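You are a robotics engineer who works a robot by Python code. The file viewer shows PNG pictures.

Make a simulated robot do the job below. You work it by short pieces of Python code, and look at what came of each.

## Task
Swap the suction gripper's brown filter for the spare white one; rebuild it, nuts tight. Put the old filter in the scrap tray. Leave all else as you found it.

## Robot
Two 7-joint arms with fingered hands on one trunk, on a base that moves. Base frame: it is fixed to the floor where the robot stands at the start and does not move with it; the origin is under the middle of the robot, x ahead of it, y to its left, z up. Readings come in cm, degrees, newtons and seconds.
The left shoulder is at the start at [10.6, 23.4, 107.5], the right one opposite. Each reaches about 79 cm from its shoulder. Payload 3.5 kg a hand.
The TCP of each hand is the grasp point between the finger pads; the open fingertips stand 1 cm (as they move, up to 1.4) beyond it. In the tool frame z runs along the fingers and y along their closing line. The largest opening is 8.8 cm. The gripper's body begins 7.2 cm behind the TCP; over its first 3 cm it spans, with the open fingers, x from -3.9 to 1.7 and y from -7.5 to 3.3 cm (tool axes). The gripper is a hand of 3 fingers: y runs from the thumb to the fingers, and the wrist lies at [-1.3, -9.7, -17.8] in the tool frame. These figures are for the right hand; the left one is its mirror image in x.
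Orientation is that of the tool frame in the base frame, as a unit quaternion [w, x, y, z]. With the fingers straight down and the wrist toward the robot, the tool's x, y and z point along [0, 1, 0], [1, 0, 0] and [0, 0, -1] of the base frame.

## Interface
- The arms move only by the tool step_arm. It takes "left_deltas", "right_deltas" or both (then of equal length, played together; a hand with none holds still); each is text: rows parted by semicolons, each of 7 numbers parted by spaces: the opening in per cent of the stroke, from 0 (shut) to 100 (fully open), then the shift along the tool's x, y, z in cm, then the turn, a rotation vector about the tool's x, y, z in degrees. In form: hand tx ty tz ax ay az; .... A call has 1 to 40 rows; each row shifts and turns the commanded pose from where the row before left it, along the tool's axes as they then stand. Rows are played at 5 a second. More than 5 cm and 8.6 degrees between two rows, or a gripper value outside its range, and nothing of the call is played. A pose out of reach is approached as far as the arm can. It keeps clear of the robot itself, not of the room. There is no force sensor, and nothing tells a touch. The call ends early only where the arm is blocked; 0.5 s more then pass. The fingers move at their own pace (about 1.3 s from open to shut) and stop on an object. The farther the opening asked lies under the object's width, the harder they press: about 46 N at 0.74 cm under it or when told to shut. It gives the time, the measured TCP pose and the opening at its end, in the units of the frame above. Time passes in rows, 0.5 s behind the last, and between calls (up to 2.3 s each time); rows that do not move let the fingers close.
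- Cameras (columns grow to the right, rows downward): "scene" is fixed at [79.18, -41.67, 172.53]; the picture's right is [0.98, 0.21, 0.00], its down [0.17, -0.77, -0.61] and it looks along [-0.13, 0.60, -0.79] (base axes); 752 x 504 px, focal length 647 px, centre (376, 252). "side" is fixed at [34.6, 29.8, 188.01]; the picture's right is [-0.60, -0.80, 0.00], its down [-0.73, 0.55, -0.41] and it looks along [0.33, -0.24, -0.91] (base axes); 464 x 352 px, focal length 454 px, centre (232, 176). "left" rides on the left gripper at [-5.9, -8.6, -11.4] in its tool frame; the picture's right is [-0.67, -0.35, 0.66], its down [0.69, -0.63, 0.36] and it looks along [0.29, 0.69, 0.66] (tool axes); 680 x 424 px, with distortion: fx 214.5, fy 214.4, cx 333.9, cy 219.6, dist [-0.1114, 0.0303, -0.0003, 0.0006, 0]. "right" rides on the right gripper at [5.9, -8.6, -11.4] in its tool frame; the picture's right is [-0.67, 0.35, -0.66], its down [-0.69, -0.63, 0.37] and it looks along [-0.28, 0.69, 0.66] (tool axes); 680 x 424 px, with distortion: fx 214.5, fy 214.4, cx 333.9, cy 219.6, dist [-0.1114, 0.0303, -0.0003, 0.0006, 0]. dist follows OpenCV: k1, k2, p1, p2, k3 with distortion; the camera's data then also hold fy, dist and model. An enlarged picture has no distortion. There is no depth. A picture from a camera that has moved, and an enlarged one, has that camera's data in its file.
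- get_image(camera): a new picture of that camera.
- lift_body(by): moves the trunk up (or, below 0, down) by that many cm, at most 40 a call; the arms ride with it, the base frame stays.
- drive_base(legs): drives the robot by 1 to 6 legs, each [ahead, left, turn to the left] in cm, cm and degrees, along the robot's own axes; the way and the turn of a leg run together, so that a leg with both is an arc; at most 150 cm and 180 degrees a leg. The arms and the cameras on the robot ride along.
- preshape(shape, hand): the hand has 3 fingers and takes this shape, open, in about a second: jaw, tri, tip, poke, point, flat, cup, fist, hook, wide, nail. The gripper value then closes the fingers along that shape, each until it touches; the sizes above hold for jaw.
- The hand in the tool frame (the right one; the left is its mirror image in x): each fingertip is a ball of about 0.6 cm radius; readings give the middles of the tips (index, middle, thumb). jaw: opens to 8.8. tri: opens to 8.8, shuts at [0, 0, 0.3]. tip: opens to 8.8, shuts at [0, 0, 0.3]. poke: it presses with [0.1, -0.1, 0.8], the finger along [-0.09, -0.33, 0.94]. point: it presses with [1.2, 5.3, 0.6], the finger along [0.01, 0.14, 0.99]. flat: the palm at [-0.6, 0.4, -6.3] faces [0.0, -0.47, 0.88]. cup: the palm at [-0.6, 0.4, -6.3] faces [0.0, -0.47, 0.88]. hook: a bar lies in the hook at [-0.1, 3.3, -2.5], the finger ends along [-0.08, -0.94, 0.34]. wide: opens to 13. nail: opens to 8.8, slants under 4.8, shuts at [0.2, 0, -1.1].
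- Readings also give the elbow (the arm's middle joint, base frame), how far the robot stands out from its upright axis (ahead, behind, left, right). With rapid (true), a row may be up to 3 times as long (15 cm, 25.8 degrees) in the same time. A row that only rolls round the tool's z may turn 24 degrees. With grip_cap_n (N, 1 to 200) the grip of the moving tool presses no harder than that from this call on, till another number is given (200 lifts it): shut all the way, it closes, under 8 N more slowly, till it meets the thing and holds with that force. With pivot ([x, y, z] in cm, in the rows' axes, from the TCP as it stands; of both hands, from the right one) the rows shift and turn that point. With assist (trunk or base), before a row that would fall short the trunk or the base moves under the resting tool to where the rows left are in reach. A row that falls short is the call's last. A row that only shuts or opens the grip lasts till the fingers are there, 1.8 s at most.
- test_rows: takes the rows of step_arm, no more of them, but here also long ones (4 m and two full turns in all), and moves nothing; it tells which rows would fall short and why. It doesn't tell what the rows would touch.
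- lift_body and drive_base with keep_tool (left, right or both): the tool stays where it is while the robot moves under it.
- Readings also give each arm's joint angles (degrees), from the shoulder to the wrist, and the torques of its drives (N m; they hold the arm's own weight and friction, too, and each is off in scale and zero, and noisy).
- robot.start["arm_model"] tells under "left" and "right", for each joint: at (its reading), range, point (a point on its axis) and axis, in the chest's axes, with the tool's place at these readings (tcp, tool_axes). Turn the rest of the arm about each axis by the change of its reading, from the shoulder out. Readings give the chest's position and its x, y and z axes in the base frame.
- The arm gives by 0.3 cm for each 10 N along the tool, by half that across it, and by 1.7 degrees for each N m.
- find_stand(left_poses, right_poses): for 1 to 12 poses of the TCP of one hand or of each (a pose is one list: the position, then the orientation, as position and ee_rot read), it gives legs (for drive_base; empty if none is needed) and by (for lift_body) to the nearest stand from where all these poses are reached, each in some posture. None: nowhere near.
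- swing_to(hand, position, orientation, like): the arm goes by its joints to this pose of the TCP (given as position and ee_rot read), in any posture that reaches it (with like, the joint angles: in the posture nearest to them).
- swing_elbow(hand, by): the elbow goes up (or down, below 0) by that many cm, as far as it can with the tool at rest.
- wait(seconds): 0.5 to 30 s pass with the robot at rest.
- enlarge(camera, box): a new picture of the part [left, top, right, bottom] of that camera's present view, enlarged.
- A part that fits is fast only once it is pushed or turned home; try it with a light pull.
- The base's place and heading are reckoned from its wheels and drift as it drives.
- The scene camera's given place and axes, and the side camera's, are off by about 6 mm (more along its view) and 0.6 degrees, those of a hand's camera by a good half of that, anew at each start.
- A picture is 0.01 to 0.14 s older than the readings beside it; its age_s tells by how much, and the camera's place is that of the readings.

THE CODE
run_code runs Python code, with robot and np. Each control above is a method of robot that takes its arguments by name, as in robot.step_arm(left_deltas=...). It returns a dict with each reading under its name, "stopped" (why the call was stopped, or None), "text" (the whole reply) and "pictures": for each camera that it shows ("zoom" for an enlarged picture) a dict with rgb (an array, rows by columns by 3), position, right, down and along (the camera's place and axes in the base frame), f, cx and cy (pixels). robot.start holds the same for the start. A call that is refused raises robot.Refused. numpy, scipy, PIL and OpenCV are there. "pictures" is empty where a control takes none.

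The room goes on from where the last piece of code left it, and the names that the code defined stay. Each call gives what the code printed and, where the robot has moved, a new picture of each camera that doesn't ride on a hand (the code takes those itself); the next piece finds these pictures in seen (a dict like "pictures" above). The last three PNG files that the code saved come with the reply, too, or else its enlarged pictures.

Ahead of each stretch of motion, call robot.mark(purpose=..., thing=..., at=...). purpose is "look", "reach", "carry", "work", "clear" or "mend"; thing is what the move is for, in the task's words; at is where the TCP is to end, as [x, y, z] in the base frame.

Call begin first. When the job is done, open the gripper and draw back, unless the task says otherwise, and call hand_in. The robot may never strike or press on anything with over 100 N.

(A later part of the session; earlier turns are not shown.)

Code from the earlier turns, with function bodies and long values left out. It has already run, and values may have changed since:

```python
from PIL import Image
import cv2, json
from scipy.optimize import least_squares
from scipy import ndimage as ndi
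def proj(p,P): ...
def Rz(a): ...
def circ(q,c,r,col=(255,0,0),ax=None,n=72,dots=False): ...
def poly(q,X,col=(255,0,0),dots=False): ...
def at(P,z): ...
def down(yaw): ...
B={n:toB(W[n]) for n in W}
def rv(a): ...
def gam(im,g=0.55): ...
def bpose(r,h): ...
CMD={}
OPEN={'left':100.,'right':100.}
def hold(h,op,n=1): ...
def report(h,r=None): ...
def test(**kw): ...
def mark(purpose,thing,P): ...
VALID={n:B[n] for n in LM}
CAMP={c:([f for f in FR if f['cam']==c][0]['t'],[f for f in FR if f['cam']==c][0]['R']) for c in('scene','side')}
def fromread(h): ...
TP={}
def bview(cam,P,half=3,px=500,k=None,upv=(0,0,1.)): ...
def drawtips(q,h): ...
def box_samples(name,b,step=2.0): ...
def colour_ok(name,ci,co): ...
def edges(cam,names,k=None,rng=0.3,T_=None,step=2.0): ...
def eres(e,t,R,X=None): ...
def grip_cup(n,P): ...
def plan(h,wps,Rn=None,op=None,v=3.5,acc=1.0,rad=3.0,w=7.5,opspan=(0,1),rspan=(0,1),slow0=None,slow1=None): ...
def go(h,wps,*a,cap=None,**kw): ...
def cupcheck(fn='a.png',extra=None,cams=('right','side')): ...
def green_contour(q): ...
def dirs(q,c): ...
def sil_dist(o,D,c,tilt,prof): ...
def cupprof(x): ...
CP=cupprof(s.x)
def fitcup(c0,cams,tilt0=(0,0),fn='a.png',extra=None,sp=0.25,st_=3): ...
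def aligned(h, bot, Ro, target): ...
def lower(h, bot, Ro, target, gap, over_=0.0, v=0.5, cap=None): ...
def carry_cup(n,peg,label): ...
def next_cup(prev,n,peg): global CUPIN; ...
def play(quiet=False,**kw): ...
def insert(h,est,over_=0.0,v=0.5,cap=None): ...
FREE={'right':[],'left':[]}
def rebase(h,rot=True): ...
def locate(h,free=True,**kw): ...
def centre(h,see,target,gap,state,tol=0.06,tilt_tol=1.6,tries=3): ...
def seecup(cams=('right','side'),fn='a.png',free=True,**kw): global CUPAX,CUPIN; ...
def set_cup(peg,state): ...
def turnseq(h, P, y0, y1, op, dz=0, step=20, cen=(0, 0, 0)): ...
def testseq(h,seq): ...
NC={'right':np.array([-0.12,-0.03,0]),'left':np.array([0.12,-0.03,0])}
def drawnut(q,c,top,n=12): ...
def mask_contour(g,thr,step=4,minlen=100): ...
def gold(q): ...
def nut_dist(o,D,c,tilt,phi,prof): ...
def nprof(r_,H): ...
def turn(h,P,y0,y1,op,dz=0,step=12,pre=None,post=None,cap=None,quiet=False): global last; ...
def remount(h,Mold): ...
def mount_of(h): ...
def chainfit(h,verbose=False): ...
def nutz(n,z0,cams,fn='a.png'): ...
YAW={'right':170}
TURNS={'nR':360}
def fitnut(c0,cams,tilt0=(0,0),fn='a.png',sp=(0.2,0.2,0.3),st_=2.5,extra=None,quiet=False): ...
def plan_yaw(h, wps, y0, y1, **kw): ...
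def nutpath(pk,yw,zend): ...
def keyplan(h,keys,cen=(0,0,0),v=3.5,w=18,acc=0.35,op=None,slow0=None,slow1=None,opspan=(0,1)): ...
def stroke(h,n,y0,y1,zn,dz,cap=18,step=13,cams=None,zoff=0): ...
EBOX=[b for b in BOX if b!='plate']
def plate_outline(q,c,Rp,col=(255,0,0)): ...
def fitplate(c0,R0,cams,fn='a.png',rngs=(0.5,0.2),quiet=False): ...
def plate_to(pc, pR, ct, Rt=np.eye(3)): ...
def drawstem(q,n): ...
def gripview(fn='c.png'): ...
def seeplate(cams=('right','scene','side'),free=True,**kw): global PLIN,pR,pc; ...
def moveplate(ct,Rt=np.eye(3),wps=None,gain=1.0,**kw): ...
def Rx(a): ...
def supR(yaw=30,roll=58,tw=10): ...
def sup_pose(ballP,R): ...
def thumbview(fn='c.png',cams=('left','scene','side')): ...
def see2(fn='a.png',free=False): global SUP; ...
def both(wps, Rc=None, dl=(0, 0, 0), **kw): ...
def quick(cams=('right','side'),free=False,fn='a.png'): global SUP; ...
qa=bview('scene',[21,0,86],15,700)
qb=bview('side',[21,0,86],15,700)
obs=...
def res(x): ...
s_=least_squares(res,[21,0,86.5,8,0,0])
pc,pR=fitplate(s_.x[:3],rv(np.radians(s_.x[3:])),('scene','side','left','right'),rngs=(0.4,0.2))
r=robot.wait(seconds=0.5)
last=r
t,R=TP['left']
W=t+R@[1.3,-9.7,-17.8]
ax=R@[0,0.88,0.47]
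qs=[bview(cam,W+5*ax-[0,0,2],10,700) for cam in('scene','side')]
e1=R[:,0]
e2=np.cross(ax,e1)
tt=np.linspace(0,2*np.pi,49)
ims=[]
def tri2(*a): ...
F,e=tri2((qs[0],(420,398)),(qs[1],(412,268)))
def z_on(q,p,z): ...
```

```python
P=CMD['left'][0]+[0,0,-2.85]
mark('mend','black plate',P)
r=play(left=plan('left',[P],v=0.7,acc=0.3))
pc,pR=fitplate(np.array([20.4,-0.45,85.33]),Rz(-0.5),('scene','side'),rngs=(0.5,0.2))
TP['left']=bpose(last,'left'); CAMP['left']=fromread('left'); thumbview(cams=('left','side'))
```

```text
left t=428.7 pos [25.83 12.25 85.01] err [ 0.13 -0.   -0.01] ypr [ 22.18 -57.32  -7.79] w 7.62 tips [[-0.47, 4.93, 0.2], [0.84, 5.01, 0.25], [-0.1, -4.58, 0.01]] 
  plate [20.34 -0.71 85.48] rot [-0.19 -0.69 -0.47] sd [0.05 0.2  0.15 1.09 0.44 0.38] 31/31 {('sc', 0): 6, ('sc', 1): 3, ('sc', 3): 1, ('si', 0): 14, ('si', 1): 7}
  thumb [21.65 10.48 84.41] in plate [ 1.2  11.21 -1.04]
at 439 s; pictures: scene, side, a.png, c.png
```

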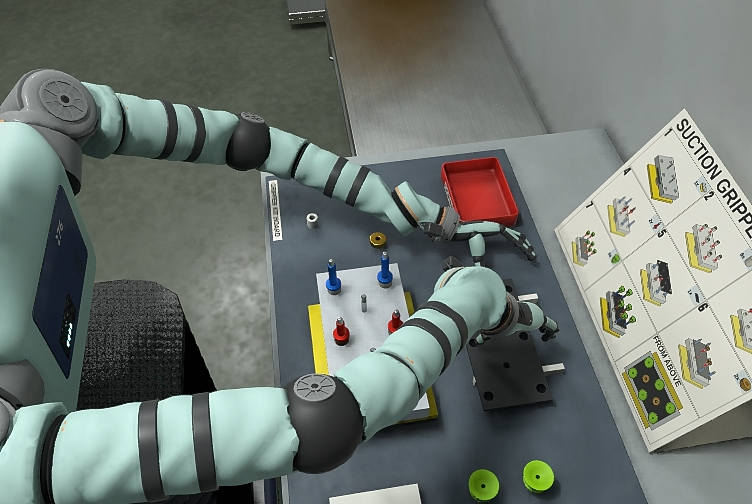

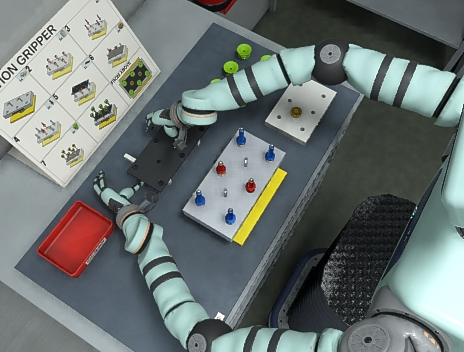

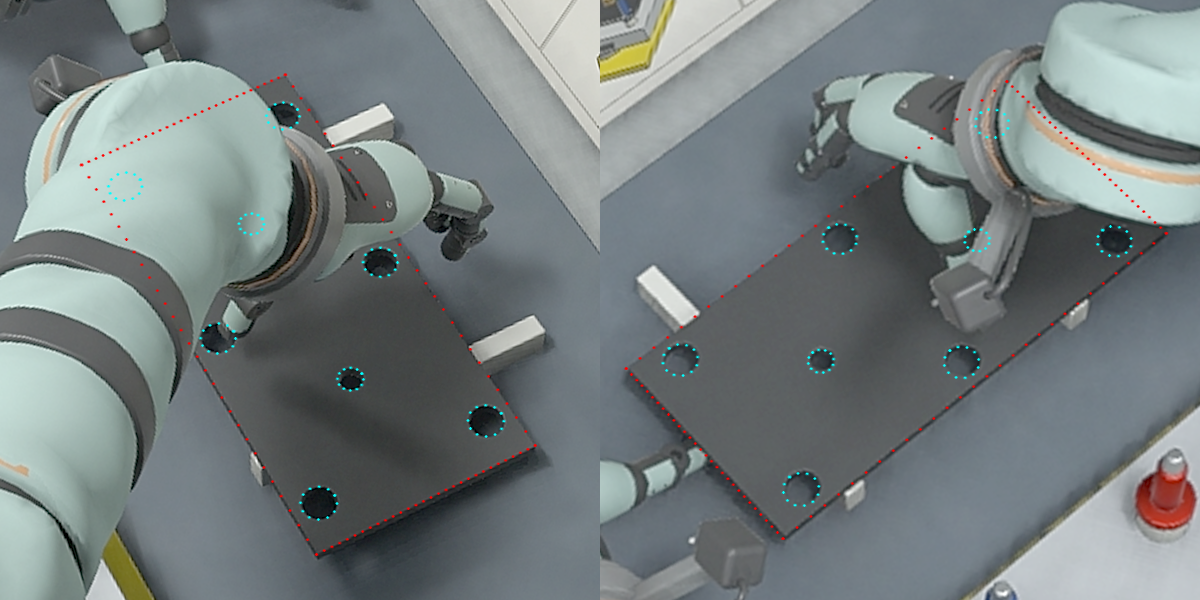

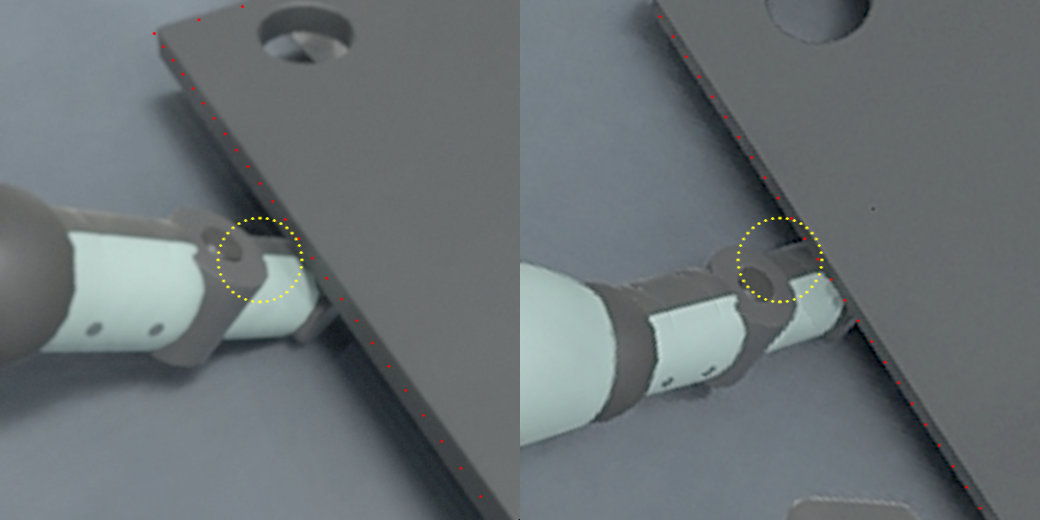

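```python
def tpose(h,P,yaw):
    return testseq(h,[(OPEN[h],np.array(P,float),down(yaw))])[:150]
for P,y in[((-4,0,94.5),0),((-4,0,94.5),10),((-4,-17,101),10),((-4,-17,101),20)]: print('R',P,y,tpose('right',P,y))
for P,y in[((-4,0,92),0),((-4,0,92),-10),((24.5,29.5,85.3),-10),((24.5,29.5,85.3),10),((-6,29,85.3),-10),((-6,29,85.3),-25),((-6,29,85.3),-40),((0,19,101),-10)]: print('L',P,y,tpose('left',P,y))
print(NC,YAW,TURNS,list(VALID),list(EBOX))
```

```text
R (-4, 0, 94.5) 0 every row is in reach
R (-4, 0, 94.5) 10 every row is in reach
R (-4, -17, 101) 10 every row is in reach
R (-4, -17, 101) 20 every row is in reach
L (-4, 0, 92) 0 every row is in reach
L (-4, 0, 92) -10 every row is in reach
L (24.5, 29.5, 85.3) -10 every row is in reach
L (24.5, 29.5, 85.3) 10 every row is in reach
L (-6, 29, 85.3) -10 every row is in reach
L (-6, 29, 85.3) -25 every row is in reach
L (-6, 29, 85.3) -40 every row is in reach
L (0, 19, 101) -10 every row is in reach
{'right': array([-0.12, -0.03,  0.  ]), 'left': array([ 0.12, -0.03,  0.  ])} {'right': 190, 'left': 12} {'nR': 1560, 'nL': np.int64(1538)} ['hole0', 'hole1', 'hole2', 'hole3', 'hole4', 'hole5', 'p5', 'p2', 'p4', 'p1', 'p3', 'p0'] ['block', 'white', 'bar1', 'bar2', 'yellow']
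at 445 s; pictures: scene, side
```

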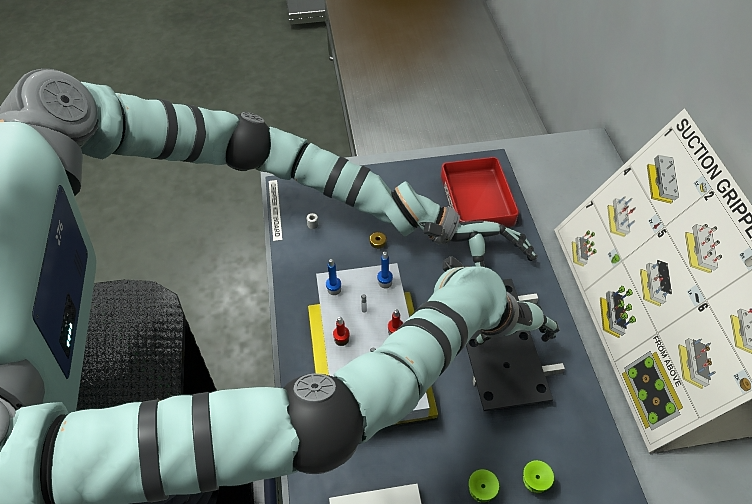

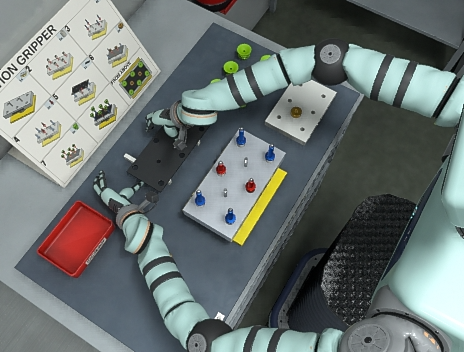

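```python
def opw(h,cm): return 100*cm/(13.0 if SHAPE[h]=='wide' else 8.8)
SHAPE={'right':'wide','left':'jaw'}
ST=np.array([B['cNM'][0],B['cNM'][1],0.]); print(ST)
t0=CMD['left'][0]
sl=plan('left',[t0+[-0.8,1.9,0.9],[22,17.5,97],[0,19,101]],down(-10),op=50,v=3.0,acc=0.6,rad=[0.8,7],slow0=(2,0.8),rspan=(0.15,0.9),opspan=(0.3,0.9))
PR=at(ST,99.3)-down(0)@NC['right']
sr=plan('right',[[20.5,-1.6,102.5],at(PR,102.5),PR],down(0),op=opw('right',4.0),v=3.0,acc=0.6,rad=[8,3],rspan=(0.1,0.7),opspan=(0.3,0.85))
print(len(sl),len(sr),test(left=sl),test(right=sr))
mark('reach','near red stem',at(PR,94.6))
r=play(left=sl,right=sr)
FREE['left']=[]; FREE['right']=[]
locate('right'); locate('left')
ims=[]
for cam in('right','left','scene','side'):
    q=bview(cam,at(ST,94),4,450); drawstem(q,'cNM'); q['rgb']=gam(q['rgb'],.75); ims.append(q['rgb'])
Image.fromarray(np.hstack(ims)).save('a.png')
```

```text
[-4.  0.  0.]
22 17 ok ok
left t=453.4 pos [ -0.22  19.07 101.  ] err [-0.22  0.07  0.  ] ypr [-10.05  -0.03   0.26] w 4.38 tips [[-0.51, 2.8, 0.35], [0.88, 2.81, 0.32], [-0.01, -2.85, 0.3]] 
right t=453.4 pos [-3.8   0.   99.45] err [ 0.17 -0.12  0.15] ypr [0.69 0.28 0.04] w 4.05 tips [[0.44, 2.6, 0.32], [-0.84, 2.69, 0.34], [0.03, -2.66, 0.22]] 
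  right see: 3/3 pts 21/21 edges rms 0.47 sd 0.020 tcp [-3.91  0.14 99.39] [0.68 0.19 0.19] vs read [-0.11  0.13 -0.07] vs cmd [0.06 0.02 0.09]
  left see: 1/1 pts 11/11 edges rms 0.16 sd 0.057 tcp [ -0.27  19.06 101.02] [-9.94 -0.02  0.18] vs read [-0.04 -0.01  0.01] vs cmd [-0.27  0.06  0.02]
at 453 s; pictures: scene, side, a.png
```

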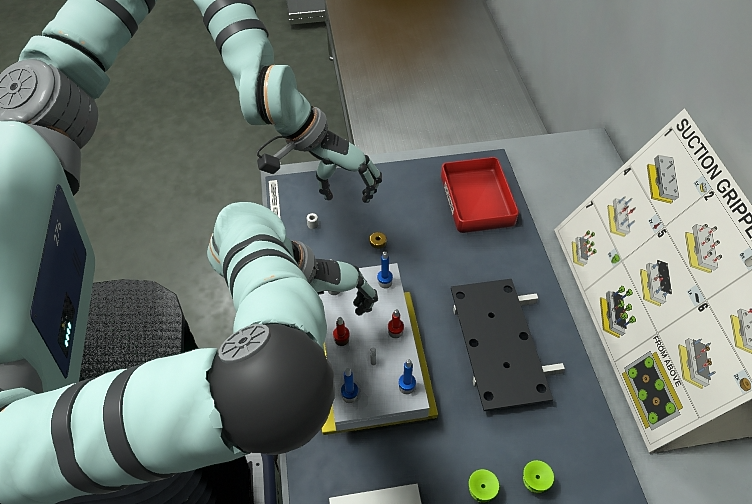

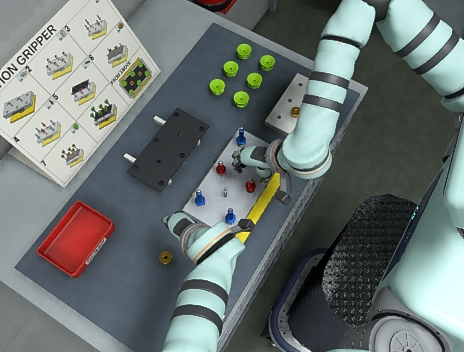

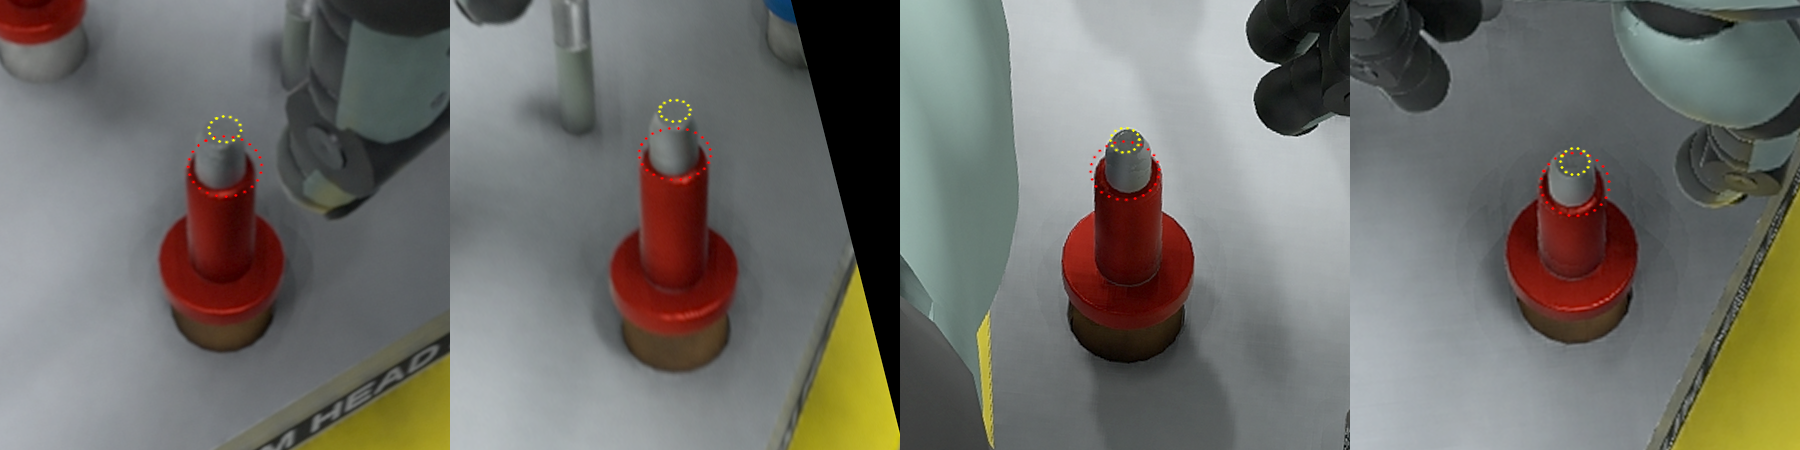

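```python
print(CP)
ims=[]
for cam in('left','scene','side'):
    try:
        q=bview(cam,[-6,29,84.6],2.2,500); circ(q,[-6,29,85.57],1.0,dots=True); circ(q,[-6,29,83.42],1.0,dots=True); ims.append(gam(q['rgb'],.9))
    except Exception as e: print(cam,e)
Image.fromarray(np.hstack(ims)).save('a.png')
q=bview('scene',[44,0,96],24,1000); Image.fromarray(q['rgb']).save('b.png')
```

```text
[(np.float64(1.9843365953084258), np.float64(0.704897973610438)), (np.float64(1.9843365953084258), np.float64(0.6248979736104381)), (np.float64(1.6815228491016216), np.float64(-0.206064033052258)), (np.float64(1.6815228491016216), np.float64(-0.326064033052258)), (np.float64(1.6815228491016216), np.float64(-1.2995569479253062)), (np.float64(1.6815228491016216), np.float64(-1.4195569479253063)), (np.float64(0.8691634937814205), -1.9), (np.float64(0.8691634937814205), -2.2), (np.float64(0.8691634937814205), -2.5), (np.float64(0.8691634937814205), np.float64(-2.8205555172444052))]
at 453 s; pictures: a.png, b.png
```

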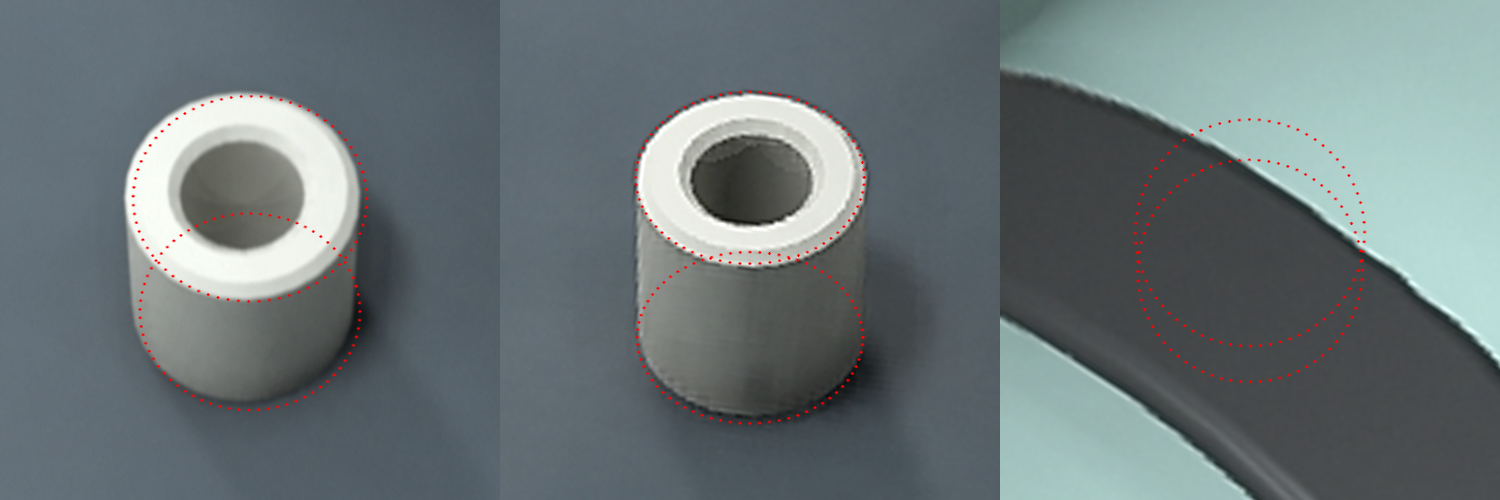

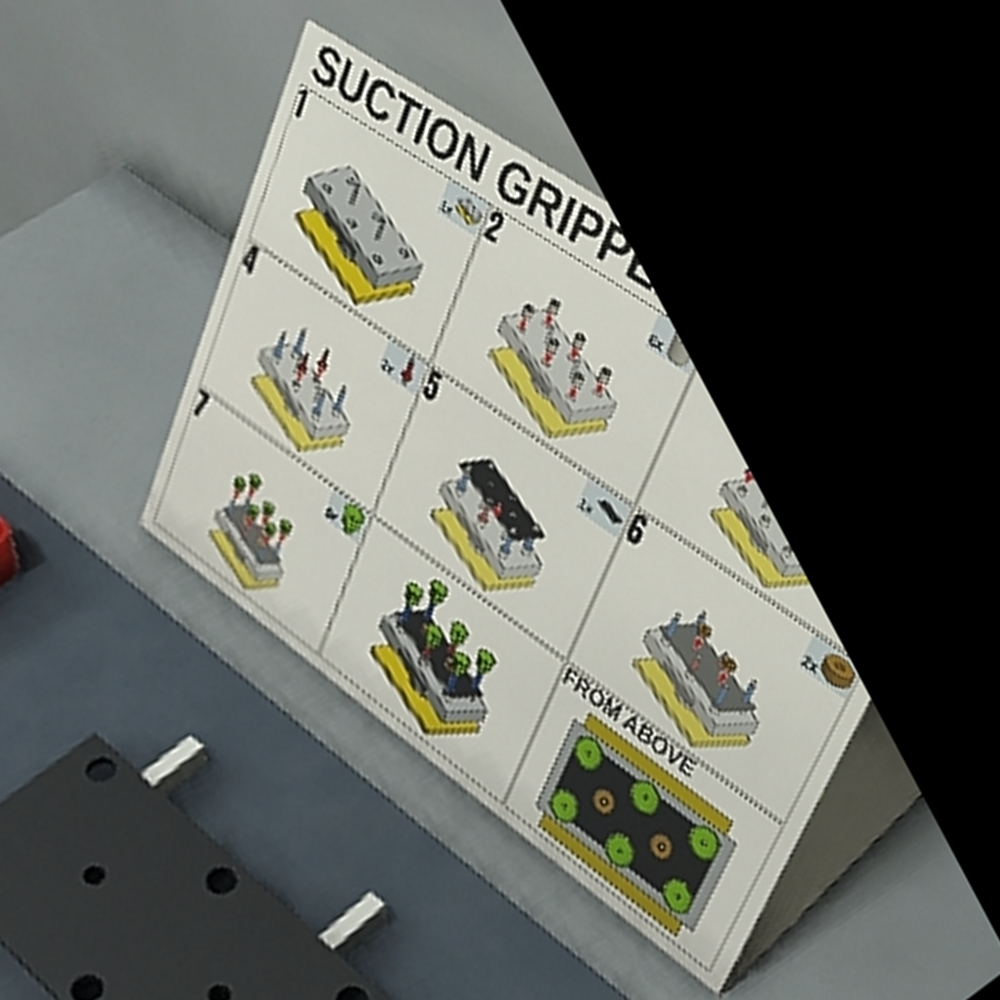

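```python
def redm(q):
    im=ndi.gaussian_filter(np.asarray(q['rgb']).astype(np.float32),(1.0,1.0,0))
    return np.clip(100*(im[...,0]-2.2*im[...,1])/(im[...,0]+im[...,1]+25),-20,20)
def cont0(g,step=3,minlen=60,fill=True):
    m=ndi.binary_opening(g>0,iterations=2)
    if fill: m=ndi.binary_fill_holes(m)
    H,Wd=m.shape
    cs=[c[:,0,:] for c in cv2.findContours(m.astype(np.uint8),cv2.RETR_EXTERNAL,cv2.CHAIN_APPROX_NONE)[0] if len(c)>minlen]
    if not cs: return np.zeros((0,2))
    c=np.vstack(cs).astype(float)+.5
    return c[(c.min(1)>3)&(c[:,0]<Wd-3)&(c[:,1]<H-3)][::step]
def cyl(r_,z0,z1,st=0.06): return [(r_,z) for z in np.linspace(z0,z1,max(2,int(abs(z1-z0)/st)+1))]
def stemprof(p): return cyl(p[0],p[1],p[2])+cyl(p[3],p[2],p[4])
data=[]
for cam in('right','left','scene','side'):
    q=bview(cam,at(ST,94),3,480); ct=cont0(redm(q)); data.append((q,ct,dirs(q,ct)))
def res(x):
    return np.concatenate([sil_dist(q['position'],D,np.array([x[0],x[1],0]),(0,0),[(x[2],z) for z in np.linspace(x[3],x[4],12)]+[(x[5],z) for z in np.linspace(x[4],x[6],50)])/0.02 for q,ct,D in data])
x=np.array([-4,0,1.2,92.3,92.95,0.6,95.8])
for fs in(5,1): x=least_squares(res,x,loss='cauchy',f_scale=fs).x
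print(x.round(3)); ims=[]
for q,ct,D in data:
    e=np.abs(sil_dist(q['position'],D,np.array([x[0],x[1],0]),(0,0),stemprof(x[2:]))); q['rgb']=gam(q['rgb'],.7)
    for a,b in zip(ct,e): cv2.circle(q['rgb'],(int(a[0]),int(a[1])),1,(255,255,255) if b<0.04 else (255,0,255),-1)
    circ(q,at(ST,90.92),1.0,(0,255,0),dots=True,n=36); circ(q,at(ST,90.92),1.08,(0,255,255),dots=True,n=36)
    ims.append(q['rgb'])
Image.fromarray(np.hstack(ims)).save('a.png'); SX=x.copy()
```

```text
[-3.955  0.007  1.147 92.243 92.824  0.552 95.532]
at 453 s; pictures: a.png
```

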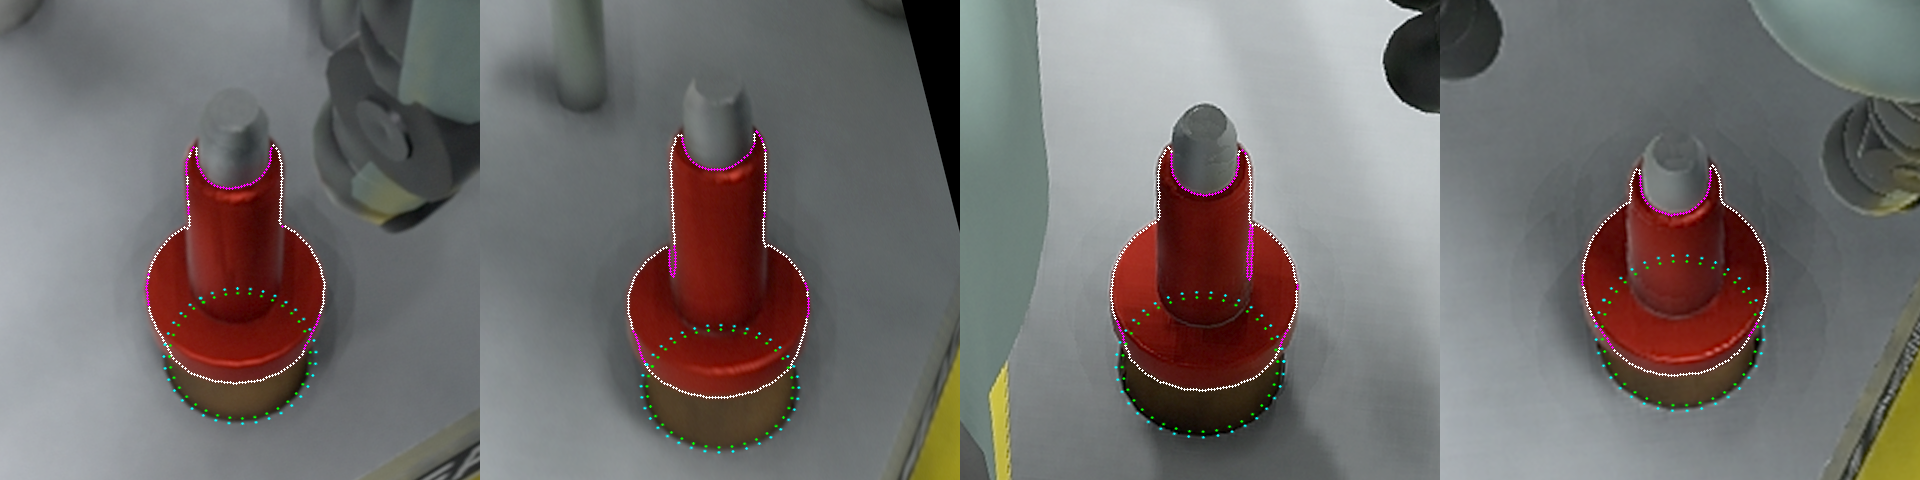

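```python
def redm(q):
    im=ndi.gaussian_filter(np.asarray(q['rgb']).astype(np.float32),(1.0,1.0,0))
    return np.clip(100*(im[...,0]-1.8*im[...,1])/(im[...,0]+im[...,1]+25)-3,-20,20)
data=[]
for cam in('right','left','scene','side'):
    q=bview(cam,at(ST,94),3,480); ct=cont0(redm(q)); data.append((q,ct,dirs(q,ct)))
x=SX.copy()
for fs in(5,1): x=least_squares(res,x,loss='cauchy',f_scale=fs).x
print(x.round(3)); SX=x.copy()
SZ0=92.9   # collar top when seated: the stem's reference point
SPROF=[(SX[2],z-SZ0) for z in np.linspace(SX[3],SX[4],10)]+[(SX[5],z-SZ0) for z in np.linspace(SX[4],SX[6],40)]
def fitrev(c0,cams,maskf,prof,tilt0=(0,0),half=3,dz=1,fn='a.png',sp=0.25,st_=3,extra=None,name='part'):
    data=[]
    for cam in cams:
        q=bview(cam,c0+[0,0,dz],half,460); ct=cont0(maskf(q),4); data.append((q,ct,dirs(q,ct)))
    def res(x,fs):
        e=np.concatenate([sil_dist(q['position'],D,c0+x[:3],x[3:],prof)/0.02 for q,ct,D in data if len(ct)])
        return np.concatenate([0.5*np.sign(e)*fs*np.sqrt(np.log1p((e/fs)**2)),x[:3]/sp,(x[3:]-tilt0)/st_])
    x=np.array([0,0,0,*tilt0],float)
    for fs in(5,2,1): s=least_squares(res,x,args=(fs,)); x=s.x
    c=c0+x[:3]; Ro=rv(np.radians([x[3],x[4],0])); ims=[]; cnt=[]; sd=np.sqrt(np.diag(np.linalg.inv(s.jac.T@s.jac)))
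    for q,ct,D in data:
        q['rgb']=gam(q['rgb'],.7)
        if len(ct):
            e=np.abs(sil_dist(q['position'],D,c,x[3:],prof)); cnt.append(int((e<0.04).sum()))
            for a,b in zip(ct,e): cv2.circle(q['rgb'],(int(a[0]),int(a[1])),1,(255,255,255) if b<0.04 else (255,0,255),-1)
        if extra: extra(q,c,Ro)
        ims.append(q['rgb'])
    Image.fromarray(np.hstack(ims)).save(fn)
    print('  %s fit'%name,c.round(3),'tilt',x[3:].round(1),'sd',sd.round(2),cnt); return c,Ro
S0,_=fitrev(at(ST,SZ0),('right','left','scene','side'),redm,SPROF,name='stem')
rebase('right')
P=np.array([-3.97,0,94.15])-down(0)@[-0.17,0.05,0]
r=play(right=plan('right',[P],down(0),op=opw('right',2.8),v=1.5,acc=0.7)+[(0,P,down(0))],grip_cap_n=25)
t,R=locate('right',free=False)
c,Ro=fitrev(S0,('right','left','scene','side'),redm,SPROF,name='stem',extra=lambda q,c,Ro:drawtips(q,'right'))
SIN=(c-t)@R; SAX=R.T@Ro; print(SIN)
```

```text
[-3.952  0.01   1.155 92.225 92.822  0.559 95.528]
  stem fit [-3.951  0.011 92.902] tilt [-0.7 -0.2] sd [0.   0.   0.01 0.22 0.17] [129, 117, 135, 115]
right t=456.3 pos [-3.8   0.11 94.02] err [ 0.22 -0.06 -0.13] ypr [-0.23 -0.16 -0.12] w 0.21 tips [[0.5, -0.38, 0.19], [-0.99, 0.93, 0.35], [-0.03, -0.84, 0.21]] 
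  right see: 1/2 pts 17/17 edges rms 0.63 sd 0.021 tcp [-3.95  0.11 94.11] [-0.34 -0.17 -0.2 ] vs read [-0.15  0.    0.08] vs cmd [ 0.07 -0.06 -0.04]
  stem fit [-3.906 -0.352 93.112] tilt [6.7 4. ] sd [0.01 0.01 0.01 0.52 0.31] [57, 79, 20, 47]
[-0.461  0.041  0.995]
at 457 s; pictures: scene, side, a.png
```

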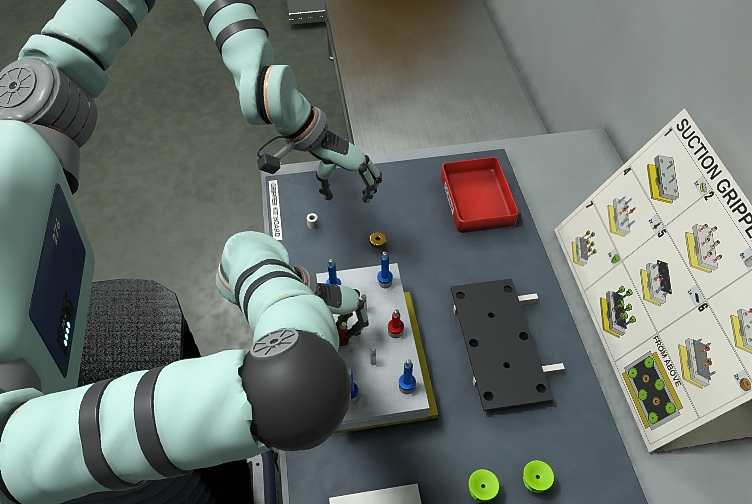

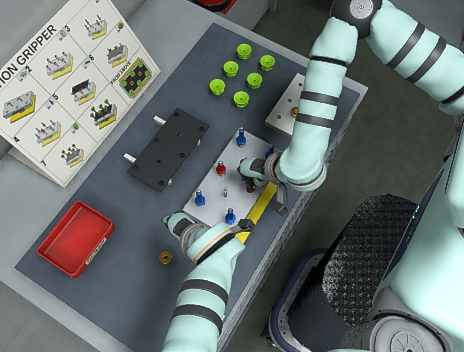

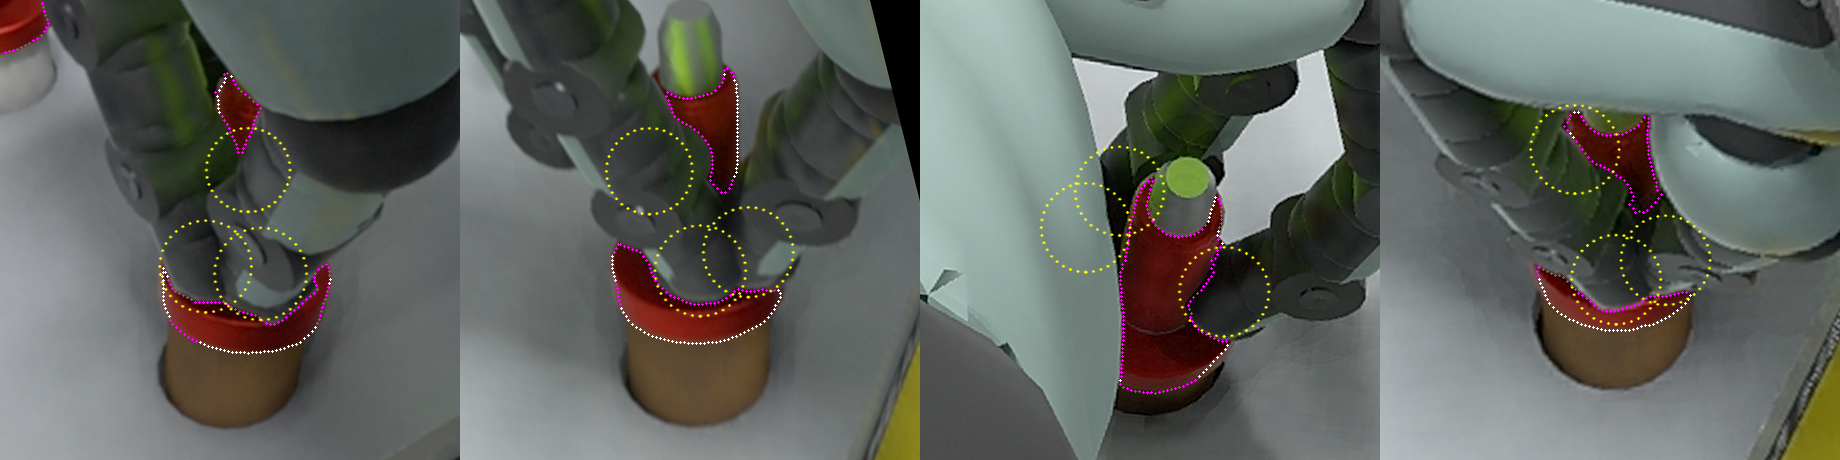

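```python
mark('mend','near red stem',CMD['right'][0])
r=play(right=hold('right',opw('right',4.0)))
t,R=locate('right')
c,Ro=fitrev(S0,('right','left','scene','side'),redm,SPROF,name='stem',sp=0.4,st_=6,extra=lambda q,c,Ro:drawtips(q,'right'))
```

```text
right t=458.5 pos [-3.82  0.12 94.02] err [ 0.2  -0.05 -0.13] ypr [-0.23 -0.07 -0.05] w 3.84 tips [[0.5, 2.59, 0.35], [-0.86, 2.59, 0.25], [0.0, -2.66, 0.42]] 
  right see: 2/2 pts 18/18 edges rms 0.93 sd 0.018 tcp [-3.98  0.11 94.08] [-0.26 -0.1  -0.08] vs read [-0.16 -0.01  0.05] vs cmd [ 0.04 -0.06 -0.07]
  stem fit [-4.096  0.05  92.904] tilt [-0.9  0.1] sd [0.   0.   0.01 0.23 0.2 ] [123, 83, 75, 113]
at 458 s; pictures: scene, side, a.png
```

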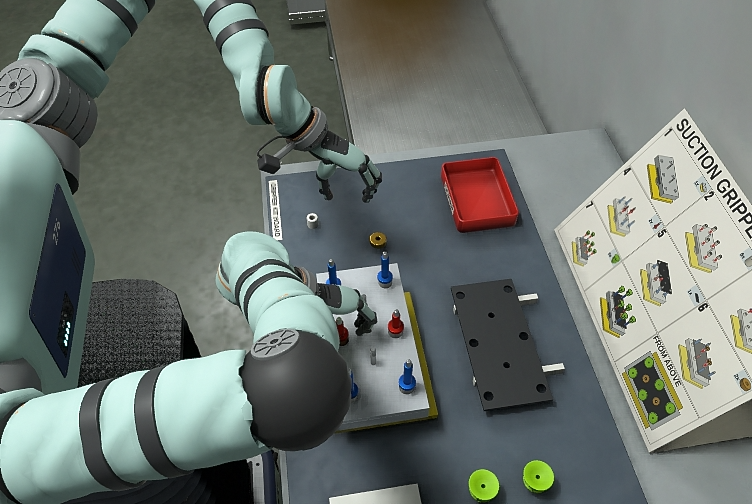

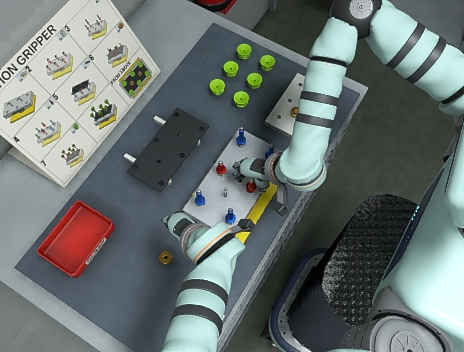

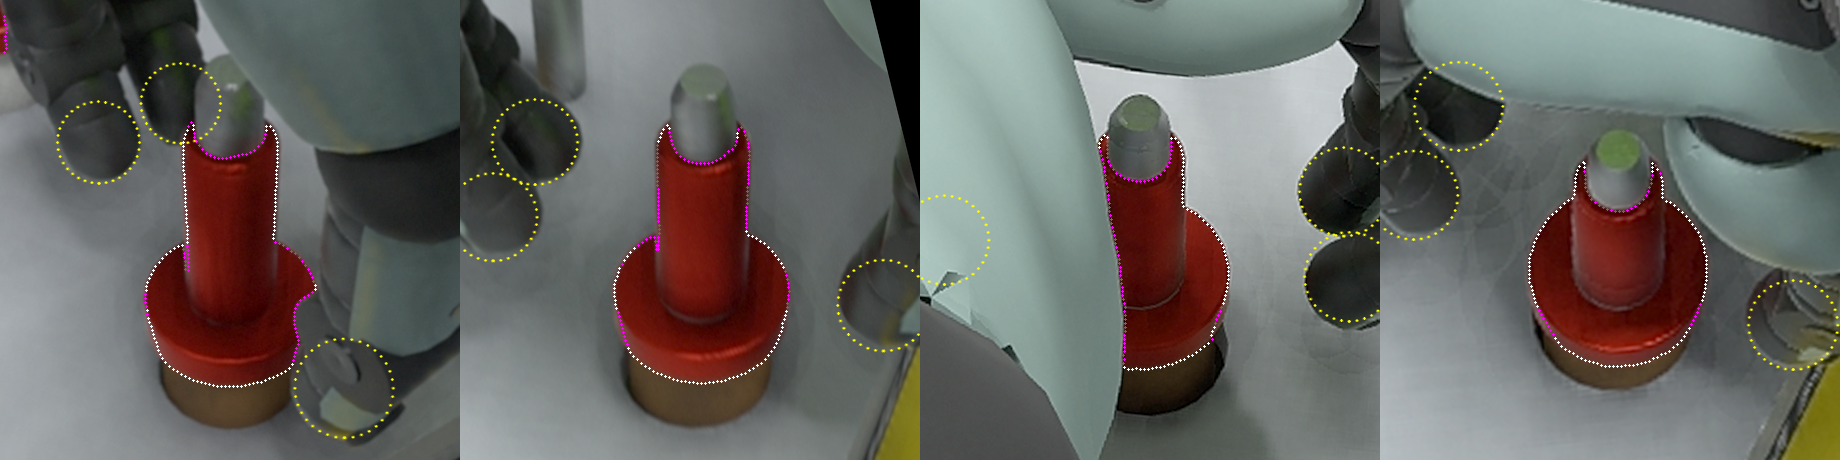

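```python
rebase('right')
P=np.array([-4.02,0.02,92.9])-down(0)@[-0.14,0.0,0]
mark('reach','near red stem',P)
r=play(right=plan('right',[P],down(0),v=0.8,acc=0.5)+[(0,P,down(0))],grip_cap_n=15)
t,R=locate('right',free=False)
c,Ro=fitrev(at(ST,SZ0),('right','left','scene','side'),redm,SPROF,name='stem',extra=lambda q,c,Ro:drawtips(q,'right'))
SIN=(c-t)@R; SAX=R.T@Ro; print(SIN,[(t+R@np.array(T_)-c).round(2) for T_ in last['right_fingertips']])
```

```text
right t=460.6 pos [-4.24  0.14 92.92] err [-0.22 -0.02  0.02] ypr [-0.23 -0.07 -0.05] w 1.56 tips [[0.49, 1.49, 0.37], [-0.88, 1.44, 0.42], [0.01, -1.46, 0.25]] 
  right see: 1/2 pts 21/22 edges rms 0.66 sd 0.017 tcp [-4.13  0.17 92.89] [-0.27 -0.09 -0.08] vs read [ 0.11  0.02 -0.03] vs cmd [-0.11  0.01 -0.01]
  stem fit [-4.041 -0.038 92.913] tilt [-1.9  1.2] sd [0.01 0.01 0.01 0.34 0.22] [65, 79, 56, 67]
[-0.203  0.086 -0.021] [array([ 1.41,  0.69, -0.39]), array([ 1.35, -0.68, -0.44]), array([-1.54,  0.22, -0.27])]
at 461 s; pictures: scene, side, a.png
```

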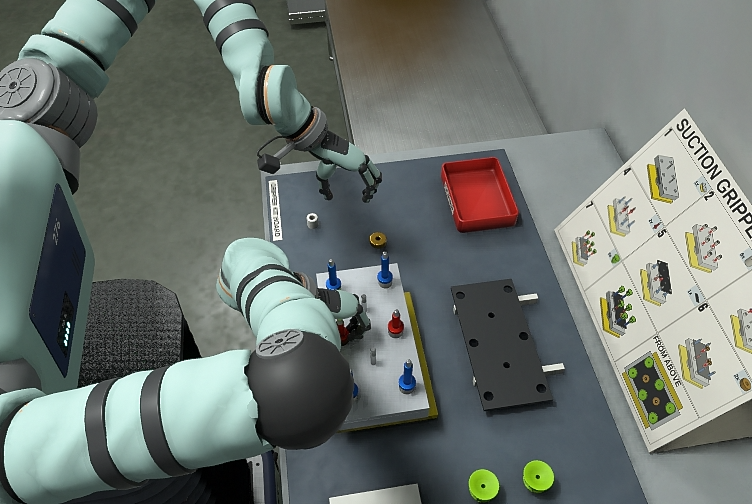

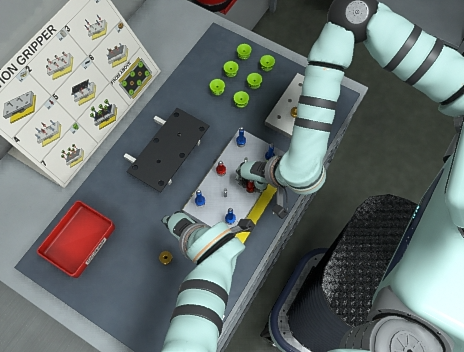

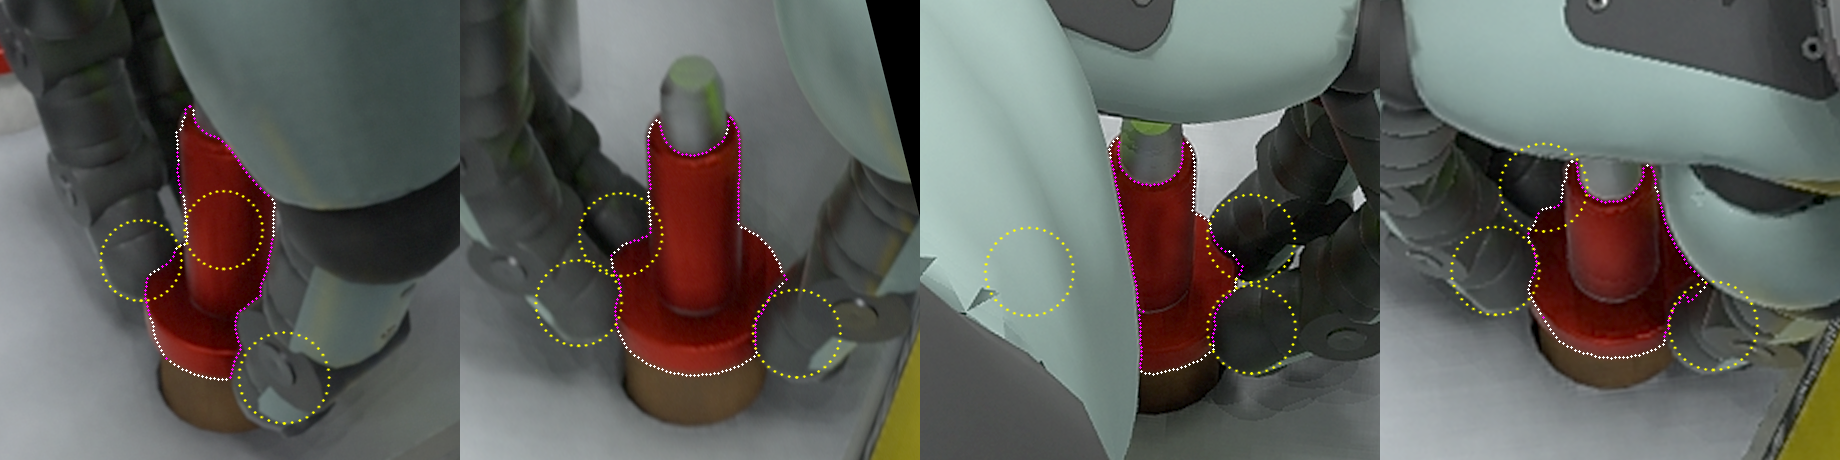

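```python
mark('work','near red stem',CMD['right'][0]+[0,0,4.5])
r=play(right=plan('right',[CMD['right'][0]+[0.08,0,0.7]],v=0.4,acc=0.3))
def seestem(cams=('right','left','scene','side'),free=True,fn='a.png',**kw):
    global SIN,SAX
    t,R=locate('right',free=free); ax=(R@SAX)[:,2]
    c,Ro=fitrev(t+R@SIN,cams,redm,SPROF,tilt0=np.degrees([-ax[1],ax[0]]),name='stem',fn=fn,**kw); o=SIN; SIN=(c-t)@R; SAX=R.T@Ro; print('  slip',(SIN-o).round(2))
    return c,Ro
c,Ro=seestem(free=False,dz=0,extra=lambda q,c,Ro:circ(q,at(ST,92.2),1.0,(0,255,0),dots=True,n=36))
```

```text
right t=461.8 pos [-3.97  0.1  93.72] err [-0.03 -0.06  0.12] ypr [-0.23 -0.16 -0.12] w 1.6 tips [[0.55, 1.32, 0.28], [-0.94, 1.5, 0.28], [0.0, -1.36, 0.22]] 
  right see: 1/2 pts 17/17 edges rms 0.70 sd 0.020 tcp [-3.96  0.1  93.62] [-0.31 -0.13 -0.16] vs read [ 0.   -0.01 -0.11] vs cmd [-0.02 -0.06  0.02]
  stem fit [-3.873 -0.129 93.601] tilt [-3.2  0.7] sd [0.01 0.01 0.01 0.3  0.22] [70, 59, 73, 65]
  slip [-0.02  0.01  0.04]
at 462 s; pictures: scene, side, a.png
```

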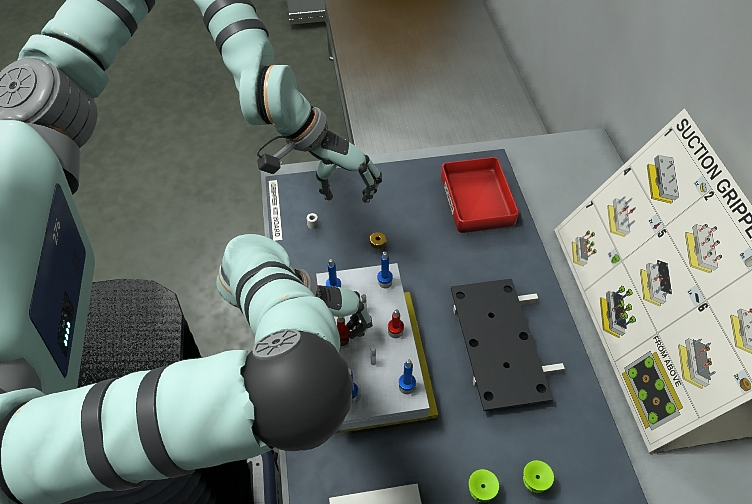

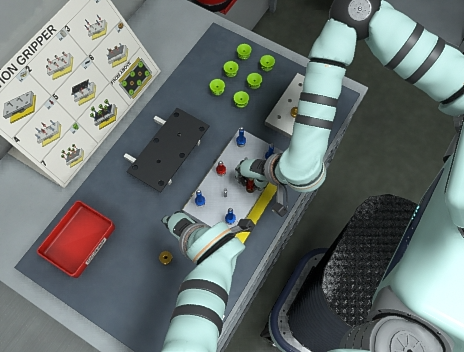

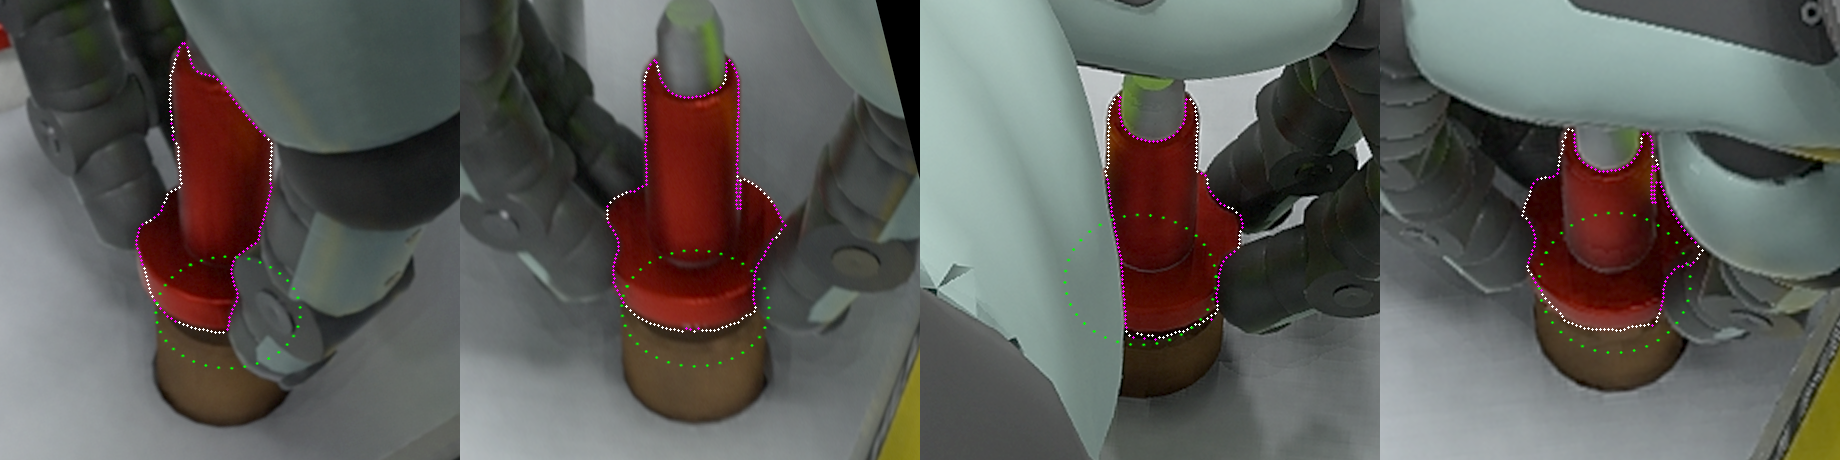

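```python
ims=[]
for cam in('right','left','scene'):
    q=bview(cam,at(ST,92.2),1.8,600); q['rgb']=gam(q['rgb'],.5)
    for z in(92.2,92.5): circ(q,at(ST,z),1.0,(0,255,0),dots=True,n=36)
    ims.append(q['rgb'])
Image.fromarray(np.hstack(ims)).save('a.png')
ims=[]
for cam,n in(('left','cNL'),('scene','cFL'),('scene','cFM')):
    q=bview(cam,at(B[n],92.2),1.8,600); q['rgb']=gam(q['rgb'],.6)
    for z in(92.2,): circ(q,at(B[n],z),1.2,(0,255,0),dots=True,n=36)
    for z in(92.9,): circ(q,at(B[n],z),1.2,(255,255,0),dots=True,n=36)
    ims.append(q['rgb'])
Image.fromarray(np.hstack(ims)).save('b.png')
```

```text
at 462 s; pictures: a.png, b.png
```

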